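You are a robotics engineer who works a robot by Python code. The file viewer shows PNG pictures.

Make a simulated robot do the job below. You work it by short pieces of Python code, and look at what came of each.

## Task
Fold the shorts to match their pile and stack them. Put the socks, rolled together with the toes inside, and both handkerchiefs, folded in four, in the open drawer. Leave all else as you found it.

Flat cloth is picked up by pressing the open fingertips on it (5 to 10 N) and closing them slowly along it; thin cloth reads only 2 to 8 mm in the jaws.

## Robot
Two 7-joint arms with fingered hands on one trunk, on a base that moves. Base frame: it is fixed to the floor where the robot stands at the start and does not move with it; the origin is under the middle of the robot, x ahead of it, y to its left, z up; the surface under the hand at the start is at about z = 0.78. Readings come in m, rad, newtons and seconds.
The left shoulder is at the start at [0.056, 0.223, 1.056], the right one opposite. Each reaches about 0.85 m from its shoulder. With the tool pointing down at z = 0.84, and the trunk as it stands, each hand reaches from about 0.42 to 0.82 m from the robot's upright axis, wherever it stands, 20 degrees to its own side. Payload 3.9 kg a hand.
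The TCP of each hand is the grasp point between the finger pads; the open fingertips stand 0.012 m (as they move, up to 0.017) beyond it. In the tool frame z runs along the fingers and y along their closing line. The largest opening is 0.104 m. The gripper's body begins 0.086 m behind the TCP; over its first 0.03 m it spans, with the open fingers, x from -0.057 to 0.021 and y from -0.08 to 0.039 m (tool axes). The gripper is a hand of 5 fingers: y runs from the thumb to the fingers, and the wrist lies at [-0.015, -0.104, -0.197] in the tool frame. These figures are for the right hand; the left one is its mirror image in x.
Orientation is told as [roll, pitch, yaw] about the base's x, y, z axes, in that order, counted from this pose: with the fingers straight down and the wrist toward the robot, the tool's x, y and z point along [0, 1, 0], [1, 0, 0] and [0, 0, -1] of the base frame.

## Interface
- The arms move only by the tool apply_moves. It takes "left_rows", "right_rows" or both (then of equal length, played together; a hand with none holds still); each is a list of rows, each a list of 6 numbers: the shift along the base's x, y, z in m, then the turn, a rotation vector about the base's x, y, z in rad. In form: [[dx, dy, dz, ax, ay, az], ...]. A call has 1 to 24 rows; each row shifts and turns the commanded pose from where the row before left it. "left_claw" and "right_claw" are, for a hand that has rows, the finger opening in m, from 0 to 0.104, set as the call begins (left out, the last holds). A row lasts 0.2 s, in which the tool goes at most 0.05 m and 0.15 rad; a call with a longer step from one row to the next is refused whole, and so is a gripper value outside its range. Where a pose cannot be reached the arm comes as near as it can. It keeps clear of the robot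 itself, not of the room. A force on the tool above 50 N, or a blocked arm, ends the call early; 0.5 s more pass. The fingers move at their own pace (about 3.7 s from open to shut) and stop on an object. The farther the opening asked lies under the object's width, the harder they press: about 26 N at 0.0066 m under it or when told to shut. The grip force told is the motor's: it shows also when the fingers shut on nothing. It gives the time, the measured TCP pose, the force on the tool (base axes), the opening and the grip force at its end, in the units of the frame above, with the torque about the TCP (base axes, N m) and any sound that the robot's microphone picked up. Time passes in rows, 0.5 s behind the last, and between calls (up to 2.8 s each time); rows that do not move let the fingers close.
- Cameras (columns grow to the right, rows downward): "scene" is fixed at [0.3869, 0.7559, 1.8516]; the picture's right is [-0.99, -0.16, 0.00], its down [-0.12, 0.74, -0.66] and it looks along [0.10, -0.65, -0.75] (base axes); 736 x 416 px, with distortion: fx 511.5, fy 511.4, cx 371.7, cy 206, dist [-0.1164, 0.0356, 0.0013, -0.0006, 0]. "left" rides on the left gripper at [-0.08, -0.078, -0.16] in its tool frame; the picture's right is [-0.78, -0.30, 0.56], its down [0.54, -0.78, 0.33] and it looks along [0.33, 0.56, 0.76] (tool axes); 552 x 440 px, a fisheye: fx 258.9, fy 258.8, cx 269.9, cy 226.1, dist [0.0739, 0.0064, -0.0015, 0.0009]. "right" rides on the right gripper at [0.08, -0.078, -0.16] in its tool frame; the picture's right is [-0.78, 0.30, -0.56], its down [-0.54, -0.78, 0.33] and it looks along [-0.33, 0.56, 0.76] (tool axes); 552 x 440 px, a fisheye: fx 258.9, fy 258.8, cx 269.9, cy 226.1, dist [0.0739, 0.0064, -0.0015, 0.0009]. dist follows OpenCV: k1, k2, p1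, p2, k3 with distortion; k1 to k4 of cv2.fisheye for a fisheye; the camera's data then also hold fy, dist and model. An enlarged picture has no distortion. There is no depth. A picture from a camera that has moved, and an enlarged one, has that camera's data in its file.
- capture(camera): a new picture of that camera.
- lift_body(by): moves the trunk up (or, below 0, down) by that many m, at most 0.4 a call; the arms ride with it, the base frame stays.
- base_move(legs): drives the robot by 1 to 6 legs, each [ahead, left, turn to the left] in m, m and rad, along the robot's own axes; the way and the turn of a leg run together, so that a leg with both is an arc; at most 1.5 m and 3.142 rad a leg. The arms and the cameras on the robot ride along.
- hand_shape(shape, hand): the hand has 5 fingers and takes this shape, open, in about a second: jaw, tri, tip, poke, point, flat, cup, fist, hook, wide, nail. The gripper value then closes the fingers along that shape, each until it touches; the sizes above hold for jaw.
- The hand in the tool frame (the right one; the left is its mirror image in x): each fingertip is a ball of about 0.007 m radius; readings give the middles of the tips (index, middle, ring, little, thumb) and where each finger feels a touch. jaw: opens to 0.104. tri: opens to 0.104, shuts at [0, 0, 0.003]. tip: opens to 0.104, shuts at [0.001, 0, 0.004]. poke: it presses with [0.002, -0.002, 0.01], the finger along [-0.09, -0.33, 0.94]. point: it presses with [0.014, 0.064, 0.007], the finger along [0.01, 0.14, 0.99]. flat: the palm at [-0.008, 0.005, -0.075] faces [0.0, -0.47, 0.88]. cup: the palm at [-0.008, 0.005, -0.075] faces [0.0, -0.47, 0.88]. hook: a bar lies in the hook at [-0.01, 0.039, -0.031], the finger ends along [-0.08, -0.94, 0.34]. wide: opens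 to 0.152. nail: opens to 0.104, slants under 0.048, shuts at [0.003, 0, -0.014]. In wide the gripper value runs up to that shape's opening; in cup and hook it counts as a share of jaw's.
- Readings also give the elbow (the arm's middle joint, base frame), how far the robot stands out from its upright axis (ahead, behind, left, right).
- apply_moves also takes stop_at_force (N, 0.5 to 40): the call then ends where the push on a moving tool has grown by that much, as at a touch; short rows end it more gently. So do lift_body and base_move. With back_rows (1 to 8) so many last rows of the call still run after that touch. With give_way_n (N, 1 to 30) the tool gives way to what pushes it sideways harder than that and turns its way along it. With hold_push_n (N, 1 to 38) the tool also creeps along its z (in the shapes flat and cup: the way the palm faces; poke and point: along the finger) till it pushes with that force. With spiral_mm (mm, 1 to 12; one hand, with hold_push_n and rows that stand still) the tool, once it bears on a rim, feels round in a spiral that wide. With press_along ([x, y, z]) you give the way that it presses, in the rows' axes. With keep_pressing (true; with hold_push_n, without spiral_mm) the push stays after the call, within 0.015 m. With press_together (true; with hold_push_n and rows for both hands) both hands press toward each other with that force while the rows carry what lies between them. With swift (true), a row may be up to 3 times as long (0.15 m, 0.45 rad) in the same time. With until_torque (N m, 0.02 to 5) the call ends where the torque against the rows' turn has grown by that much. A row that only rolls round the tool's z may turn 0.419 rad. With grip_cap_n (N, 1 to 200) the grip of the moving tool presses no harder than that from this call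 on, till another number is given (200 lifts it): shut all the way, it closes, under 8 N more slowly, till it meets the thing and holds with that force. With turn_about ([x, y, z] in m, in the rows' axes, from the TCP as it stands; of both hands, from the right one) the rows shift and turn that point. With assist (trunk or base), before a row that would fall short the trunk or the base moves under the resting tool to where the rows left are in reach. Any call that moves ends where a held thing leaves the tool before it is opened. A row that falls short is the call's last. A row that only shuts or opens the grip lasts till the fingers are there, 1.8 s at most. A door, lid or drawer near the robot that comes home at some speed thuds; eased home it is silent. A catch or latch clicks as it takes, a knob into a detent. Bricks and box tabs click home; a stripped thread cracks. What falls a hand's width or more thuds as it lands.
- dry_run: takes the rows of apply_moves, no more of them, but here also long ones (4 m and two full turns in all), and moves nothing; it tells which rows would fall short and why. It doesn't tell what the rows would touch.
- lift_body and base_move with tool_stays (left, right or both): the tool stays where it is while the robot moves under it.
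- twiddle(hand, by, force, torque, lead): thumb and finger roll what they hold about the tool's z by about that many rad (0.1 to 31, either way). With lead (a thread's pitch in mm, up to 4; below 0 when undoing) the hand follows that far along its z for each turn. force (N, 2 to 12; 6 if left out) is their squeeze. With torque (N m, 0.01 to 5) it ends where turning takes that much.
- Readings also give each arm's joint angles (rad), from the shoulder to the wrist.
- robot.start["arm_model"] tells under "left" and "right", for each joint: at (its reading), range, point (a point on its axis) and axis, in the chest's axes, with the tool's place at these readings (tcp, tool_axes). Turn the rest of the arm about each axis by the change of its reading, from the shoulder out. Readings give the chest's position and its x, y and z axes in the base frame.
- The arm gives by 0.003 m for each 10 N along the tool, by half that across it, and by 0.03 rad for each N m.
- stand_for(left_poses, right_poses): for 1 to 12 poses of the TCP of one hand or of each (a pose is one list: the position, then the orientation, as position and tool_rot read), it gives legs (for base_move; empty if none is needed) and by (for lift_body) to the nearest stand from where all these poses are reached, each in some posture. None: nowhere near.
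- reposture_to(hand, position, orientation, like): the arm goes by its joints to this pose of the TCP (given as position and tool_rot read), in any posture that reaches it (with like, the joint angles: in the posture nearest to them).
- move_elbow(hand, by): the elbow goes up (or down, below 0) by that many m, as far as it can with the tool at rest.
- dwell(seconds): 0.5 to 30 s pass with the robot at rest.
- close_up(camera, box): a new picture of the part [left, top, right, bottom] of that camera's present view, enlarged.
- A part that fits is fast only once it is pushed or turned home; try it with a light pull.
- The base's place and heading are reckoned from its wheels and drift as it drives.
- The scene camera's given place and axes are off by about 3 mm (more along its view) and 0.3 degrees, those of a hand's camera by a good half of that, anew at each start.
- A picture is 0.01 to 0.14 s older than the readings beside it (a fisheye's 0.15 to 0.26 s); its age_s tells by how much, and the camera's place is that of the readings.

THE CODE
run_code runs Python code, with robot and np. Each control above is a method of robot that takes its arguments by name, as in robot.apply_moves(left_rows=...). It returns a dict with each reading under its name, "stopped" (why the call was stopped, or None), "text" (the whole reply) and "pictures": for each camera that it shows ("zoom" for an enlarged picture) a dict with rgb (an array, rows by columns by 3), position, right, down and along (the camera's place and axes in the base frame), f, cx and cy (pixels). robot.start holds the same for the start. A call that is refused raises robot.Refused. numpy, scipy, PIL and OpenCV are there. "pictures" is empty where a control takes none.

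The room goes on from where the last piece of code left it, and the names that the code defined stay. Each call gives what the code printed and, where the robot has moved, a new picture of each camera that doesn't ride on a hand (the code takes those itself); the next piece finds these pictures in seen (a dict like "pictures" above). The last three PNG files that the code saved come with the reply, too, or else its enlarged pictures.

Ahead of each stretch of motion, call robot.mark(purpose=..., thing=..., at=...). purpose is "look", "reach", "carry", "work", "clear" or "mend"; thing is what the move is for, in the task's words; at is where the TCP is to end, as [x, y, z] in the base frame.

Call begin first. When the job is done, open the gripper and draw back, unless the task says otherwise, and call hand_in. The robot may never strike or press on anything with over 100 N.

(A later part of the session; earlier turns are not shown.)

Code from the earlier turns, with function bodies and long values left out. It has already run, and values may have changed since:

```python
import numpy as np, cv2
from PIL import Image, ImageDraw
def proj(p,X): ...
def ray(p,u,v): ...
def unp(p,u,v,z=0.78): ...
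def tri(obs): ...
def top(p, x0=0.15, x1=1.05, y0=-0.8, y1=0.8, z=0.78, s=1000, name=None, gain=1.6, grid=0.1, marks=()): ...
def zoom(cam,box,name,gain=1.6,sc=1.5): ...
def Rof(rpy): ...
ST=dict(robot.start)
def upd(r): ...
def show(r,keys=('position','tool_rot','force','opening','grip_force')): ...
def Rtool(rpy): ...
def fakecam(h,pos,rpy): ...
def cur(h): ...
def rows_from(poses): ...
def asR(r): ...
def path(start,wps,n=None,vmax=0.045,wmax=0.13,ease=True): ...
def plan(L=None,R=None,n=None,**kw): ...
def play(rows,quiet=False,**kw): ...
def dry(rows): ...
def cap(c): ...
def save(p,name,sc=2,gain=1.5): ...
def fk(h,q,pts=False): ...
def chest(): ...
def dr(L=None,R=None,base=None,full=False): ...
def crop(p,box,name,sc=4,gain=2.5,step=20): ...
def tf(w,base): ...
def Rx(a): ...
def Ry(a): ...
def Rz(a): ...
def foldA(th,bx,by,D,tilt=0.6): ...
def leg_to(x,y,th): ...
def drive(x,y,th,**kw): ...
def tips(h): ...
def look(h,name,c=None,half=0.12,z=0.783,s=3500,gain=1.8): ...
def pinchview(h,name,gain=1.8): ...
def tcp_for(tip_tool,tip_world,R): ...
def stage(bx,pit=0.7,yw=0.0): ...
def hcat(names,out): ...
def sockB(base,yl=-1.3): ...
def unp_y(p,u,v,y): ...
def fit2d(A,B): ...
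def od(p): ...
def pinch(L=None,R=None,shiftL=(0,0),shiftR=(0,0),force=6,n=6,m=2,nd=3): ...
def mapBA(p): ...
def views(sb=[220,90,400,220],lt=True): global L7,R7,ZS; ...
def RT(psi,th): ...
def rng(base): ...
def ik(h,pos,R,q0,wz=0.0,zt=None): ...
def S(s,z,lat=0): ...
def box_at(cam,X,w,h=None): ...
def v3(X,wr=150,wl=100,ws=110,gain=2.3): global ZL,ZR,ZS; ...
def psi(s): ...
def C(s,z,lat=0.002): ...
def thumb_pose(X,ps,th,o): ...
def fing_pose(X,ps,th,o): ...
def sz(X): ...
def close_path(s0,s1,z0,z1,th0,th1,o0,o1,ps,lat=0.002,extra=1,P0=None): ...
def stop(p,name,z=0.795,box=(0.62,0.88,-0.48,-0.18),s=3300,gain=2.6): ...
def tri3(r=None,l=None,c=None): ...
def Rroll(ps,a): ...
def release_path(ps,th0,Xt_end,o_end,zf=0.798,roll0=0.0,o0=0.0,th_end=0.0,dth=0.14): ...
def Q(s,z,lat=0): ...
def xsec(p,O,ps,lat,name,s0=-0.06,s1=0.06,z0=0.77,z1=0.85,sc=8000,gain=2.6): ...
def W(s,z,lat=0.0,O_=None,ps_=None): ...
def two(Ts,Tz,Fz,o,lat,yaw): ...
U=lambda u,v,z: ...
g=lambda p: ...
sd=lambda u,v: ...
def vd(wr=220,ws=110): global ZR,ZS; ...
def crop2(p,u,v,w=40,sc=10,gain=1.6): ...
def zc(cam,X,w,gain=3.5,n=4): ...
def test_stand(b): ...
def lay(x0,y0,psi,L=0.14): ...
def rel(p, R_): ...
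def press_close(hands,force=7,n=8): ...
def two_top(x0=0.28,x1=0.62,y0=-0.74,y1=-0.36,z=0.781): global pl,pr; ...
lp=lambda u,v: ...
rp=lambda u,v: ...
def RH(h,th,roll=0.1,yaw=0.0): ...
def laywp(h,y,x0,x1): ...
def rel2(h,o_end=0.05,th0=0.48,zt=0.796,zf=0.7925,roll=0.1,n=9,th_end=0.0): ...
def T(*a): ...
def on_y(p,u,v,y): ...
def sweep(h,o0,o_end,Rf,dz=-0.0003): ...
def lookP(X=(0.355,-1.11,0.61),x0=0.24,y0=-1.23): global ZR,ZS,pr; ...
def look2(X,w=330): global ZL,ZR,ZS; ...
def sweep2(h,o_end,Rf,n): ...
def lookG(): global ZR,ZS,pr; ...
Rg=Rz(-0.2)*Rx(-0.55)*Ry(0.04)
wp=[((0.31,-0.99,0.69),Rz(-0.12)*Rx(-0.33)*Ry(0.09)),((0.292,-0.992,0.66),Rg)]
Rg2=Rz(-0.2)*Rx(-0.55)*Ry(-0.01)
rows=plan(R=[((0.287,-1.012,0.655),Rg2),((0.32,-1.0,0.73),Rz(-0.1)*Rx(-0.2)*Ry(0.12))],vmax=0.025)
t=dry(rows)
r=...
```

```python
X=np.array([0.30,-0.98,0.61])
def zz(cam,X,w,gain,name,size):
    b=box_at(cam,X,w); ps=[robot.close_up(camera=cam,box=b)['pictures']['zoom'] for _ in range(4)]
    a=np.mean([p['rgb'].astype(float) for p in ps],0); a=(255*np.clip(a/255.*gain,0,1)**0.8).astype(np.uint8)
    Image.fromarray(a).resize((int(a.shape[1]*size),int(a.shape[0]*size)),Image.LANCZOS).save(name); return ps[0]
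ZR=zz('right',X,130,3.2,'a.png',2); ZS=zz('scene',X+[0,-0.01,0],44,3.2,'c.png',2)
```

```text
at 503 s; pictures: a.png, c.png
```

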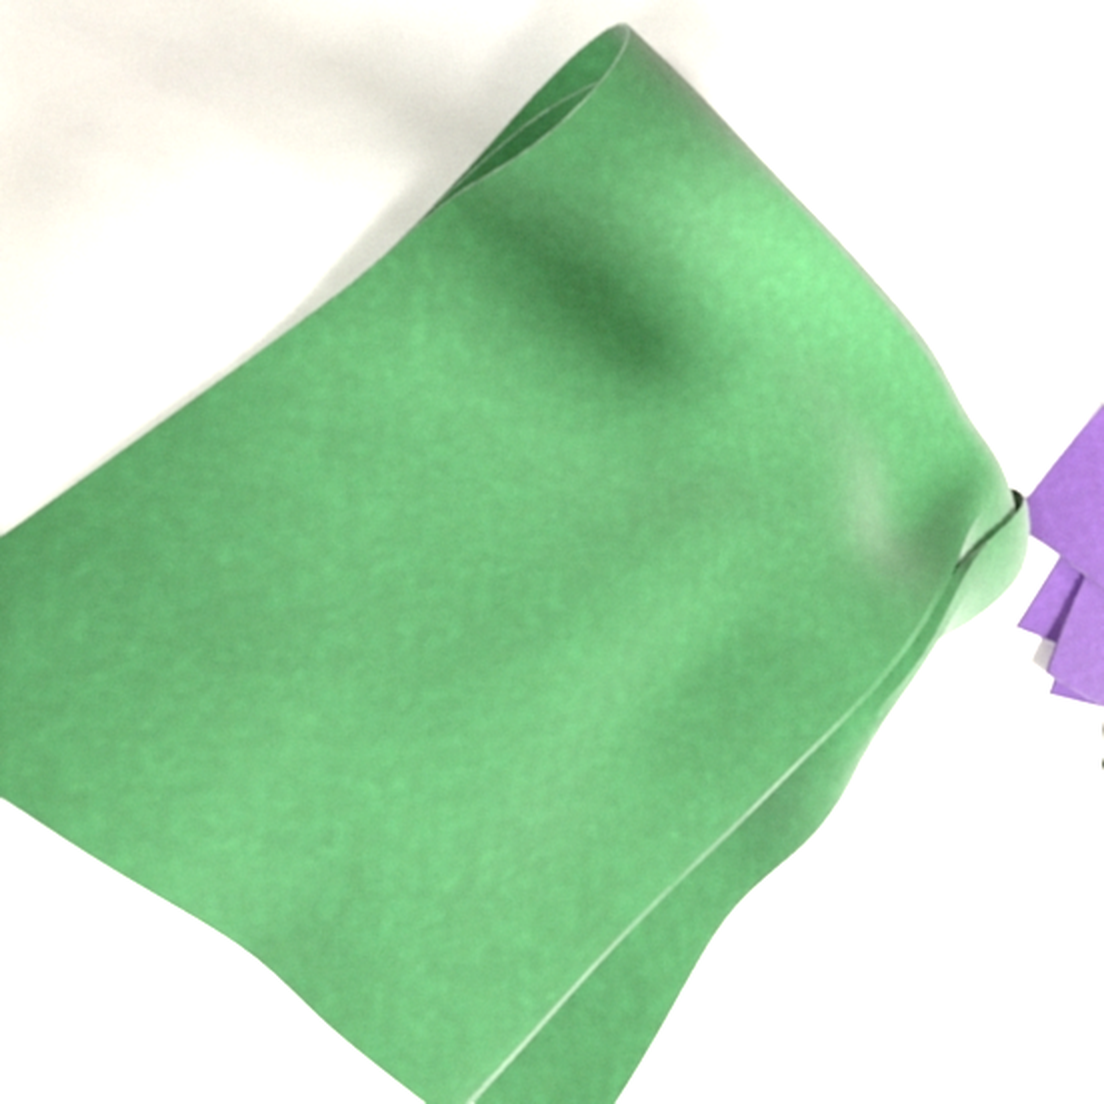

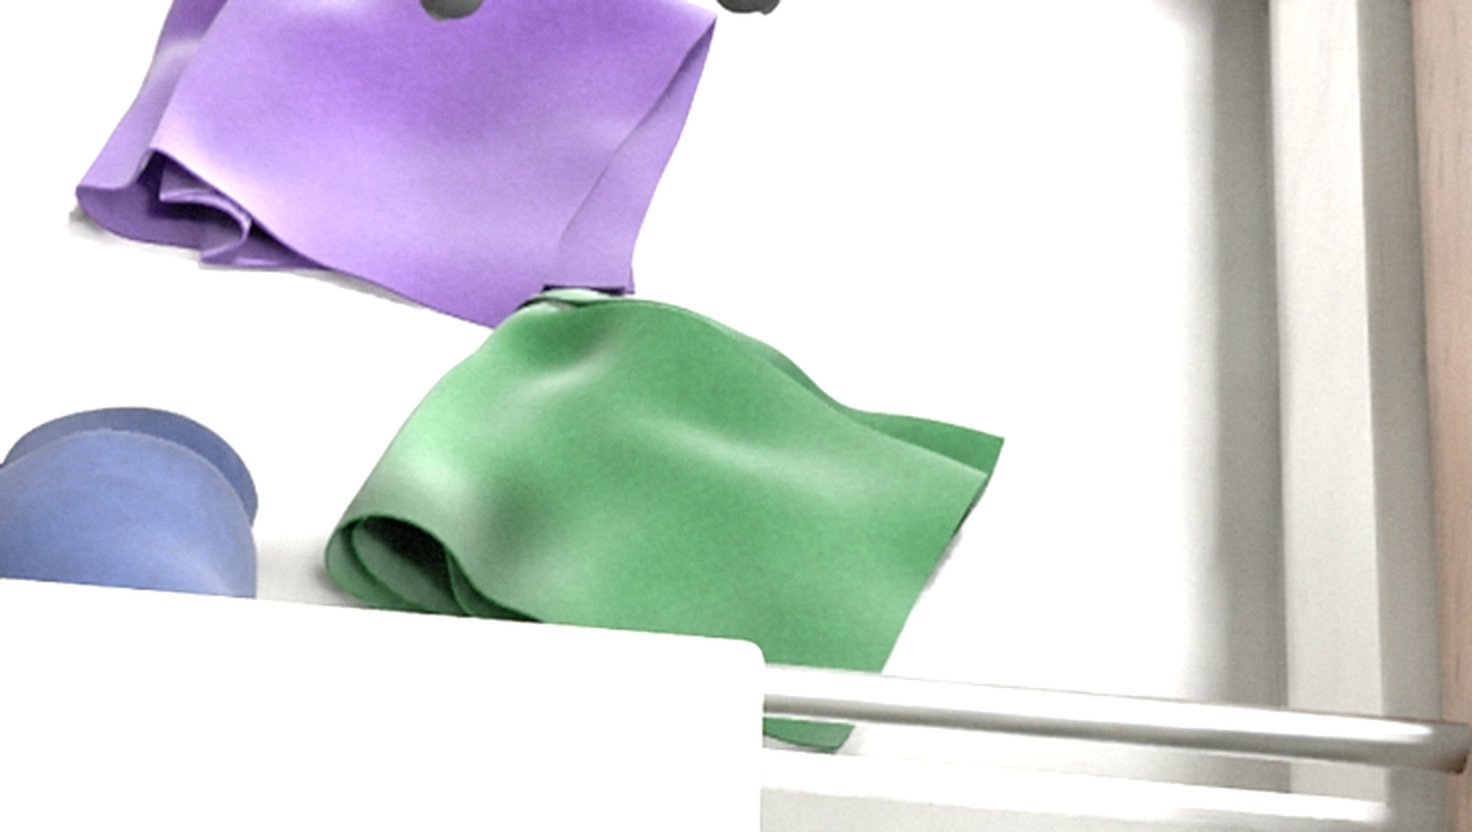

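```python
s=2; ZSo=od(ZS)
pts={'loop tip':((624,24),(327,555)),'loop top':((580,105),(385,515)),'far peak':((960,565),(575,303)),'far peak2':((1020,505),(535,298)),'far mid':((870,700),(720,322))}
for k,(a,b) in pts.items(): 
    X,e=tri([(ZR,a[0]/s,a[1]/s),(ZSo,b[0]/s,b[1]/s)]); print(k,np.round(X,4),e)
ps=cap('scene'); im=(255*np.clip(ps['rgb']/255.*2.0,0,1)**0.8).astype(np.uint8); Image.fromarray(im).resize((1472,832),Image.LANCZOS).save('a.png')
p0=robot.start['pictures']['scene']; im=(255*np.clip(p0['rgb']/255.*2.0,0,1)**0.8).astype(np.uint8); Image.fromarray(im).resize((1472,832),Image.LANCZOS).save('b.png')
pl=cap('left'); im=(255*np.clip(pl['rgb']/255.*1.8,0,1)**0.8).astype(np.uint8); Image.fromarray(im).resize((828,660),Image.LANCZOS).save('c.png')
```

```text
loop tip [ 0.3647 -0.9481  0.6094] [array([ 4.8, -4.2]), array([3.6, 2.2])]
loop top [ 0.3504 -0.9462  0.6211] [array([ 13.5, -12.6]), array([10.3,  5.6])]
far peak [ 0.313  -1.0314  0.6205] [array([  9.7, -12.5]), array([9.9, 4.3])]
far peak2 [ 0.3239 -1.0401  0.6156] [array([ 4.9, -5.5]), array([4.7, 2.4])]
far mid [ 0.2853 -1.0191  0.629 ] [array([ 1.5, -2.7]), array([1.8, 0.3])]
at 503 s; pictures: a.png, b.png, c.png
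```

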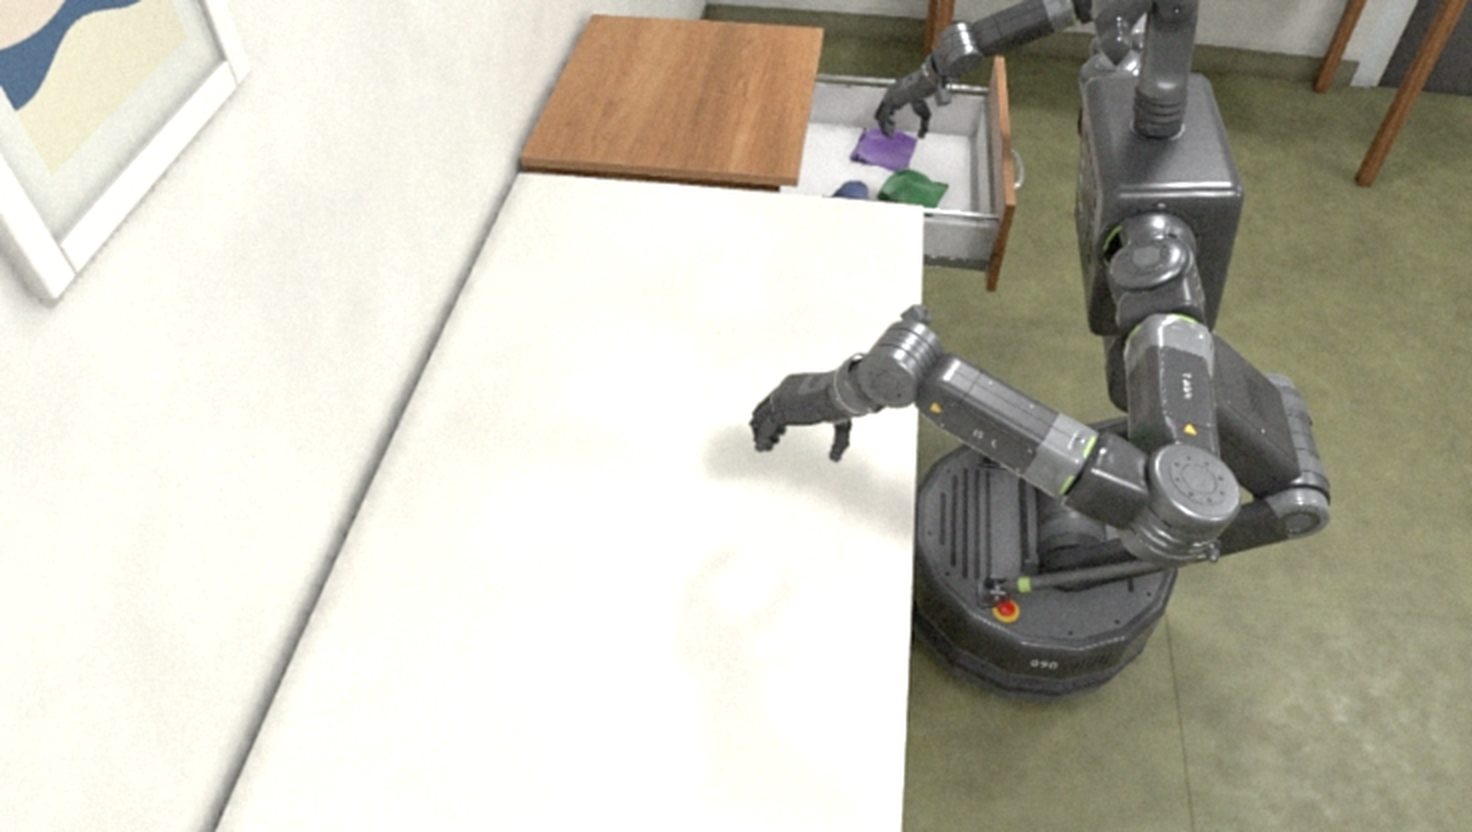

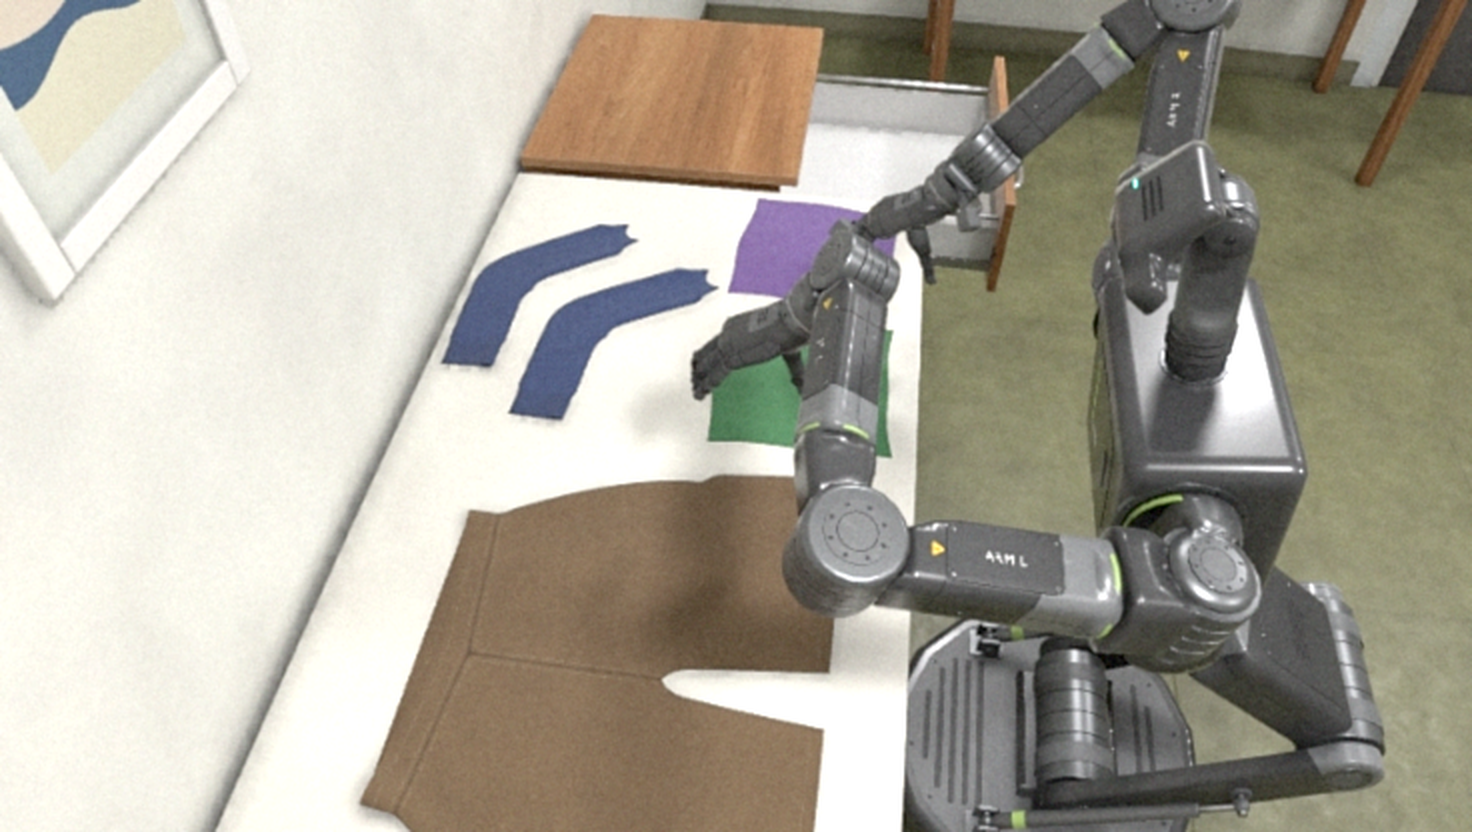

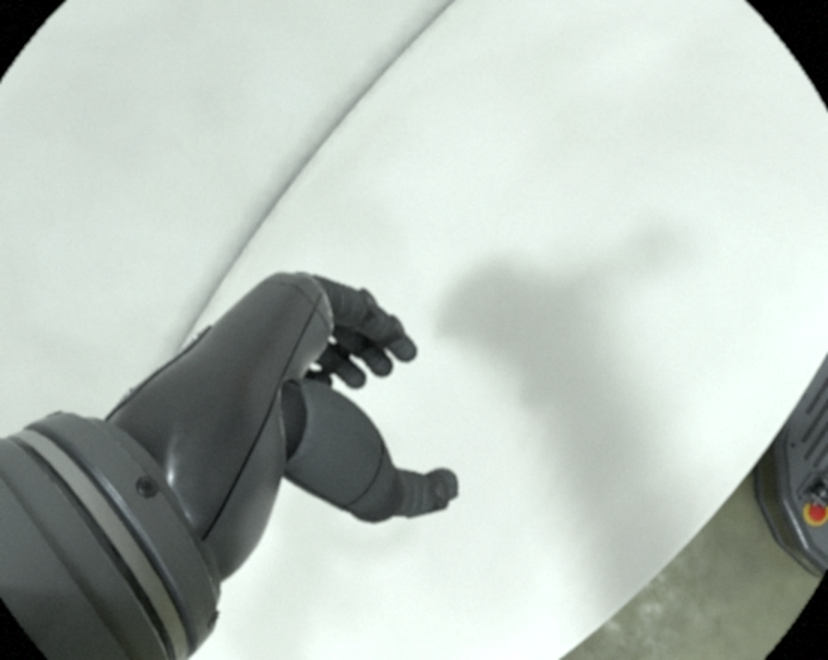

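```python
robot.mark(purpose='clear',thing='drawer with socks and handkerchiefs',at=[0.34,-0.86,0.98])
rows=plan(R=[((0.325,-0.98,0.85),RT(-0.1,0.1)),((0.34,-0.86,0.98),RT(-0.2,0.05))],vmax=0.04); t=dry(rows)
if 'every row' in t:
    r=play(rows,right_claw=0.09)
    pr=cap('right'); top(pr,x0=0.12,x1=0.56,y0=-1.24,y1=-0.75,z=0.605,s=2000,name='a.png',grid=0.05,gain=2.2)
    ZS=zoom('scene',box_at('scene',[0.33,-1.0,0.62],130,130*416/736),'c.png',gain=2.3,sc=1.5)
```

```text
9 rows: every row is in reach
t 505.5 stopped: None
  left {'position': [0.4293, -0.0414, 0.9104], 'tool_rot': [0.002, 0.007, -0.351], 'force': [0.2, -0.8, 0.9], 'opening': 0.0601, 'grip_force': 0.0}
  right {'position': [0.3398, -0.8593, 0.9807], 'tool_rot': [-0.004, 0.052, -0.204], 'force': [0.2, -0.6, -0.9], 'opening': 0.0907, 'grip_force': 0.1}
  | right joints allow a turn about the tool's z of: [0.698, -2.094]
c.png (416, 736, 3) 1.5
at 506 s; pictures: scene, a.png, c.png
```

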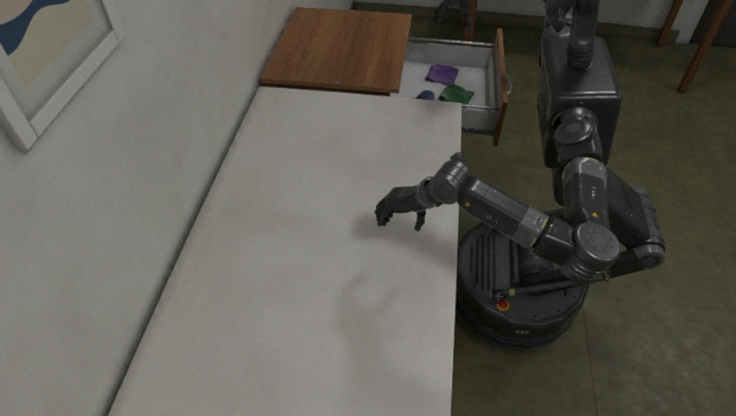

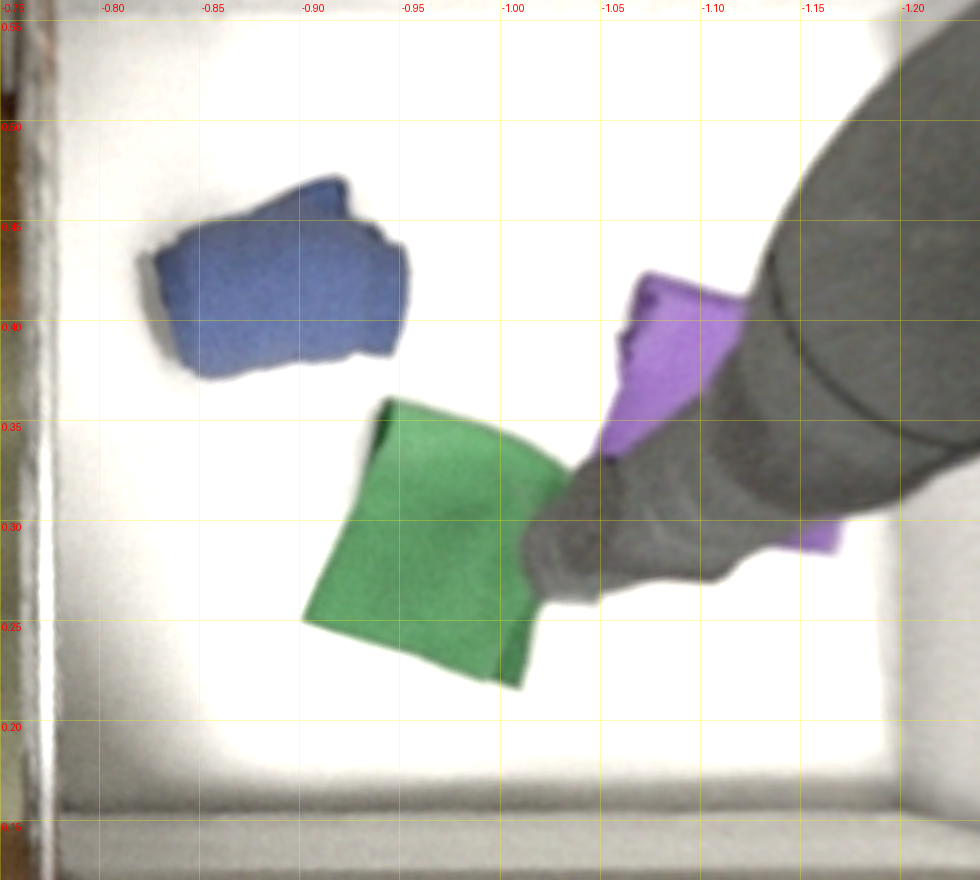

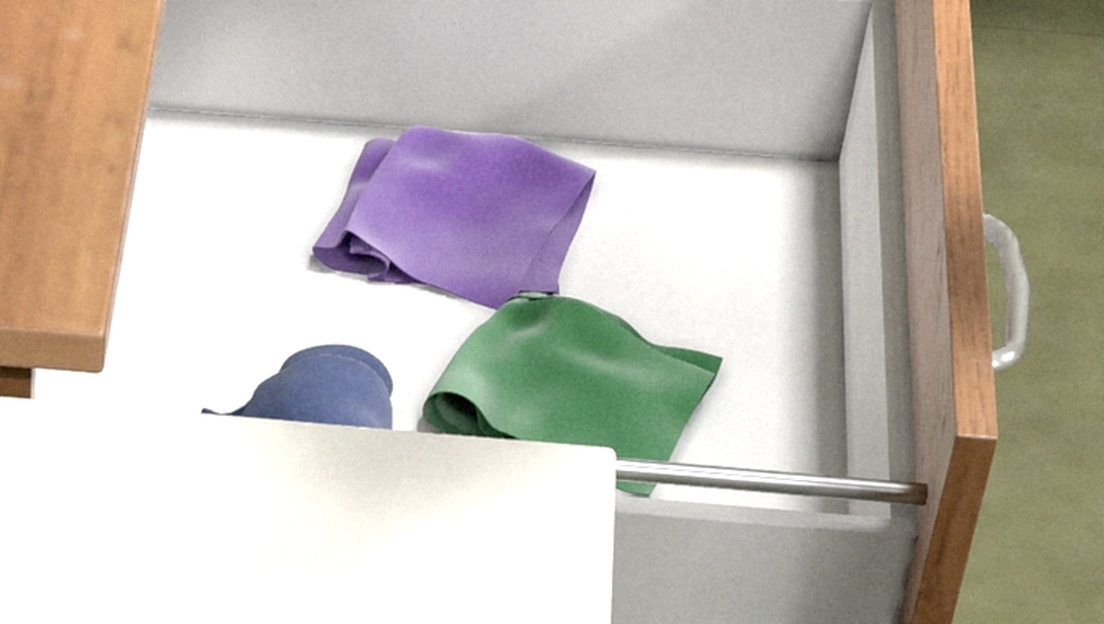

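Request:
hand_in()

```text
Handed in.
```

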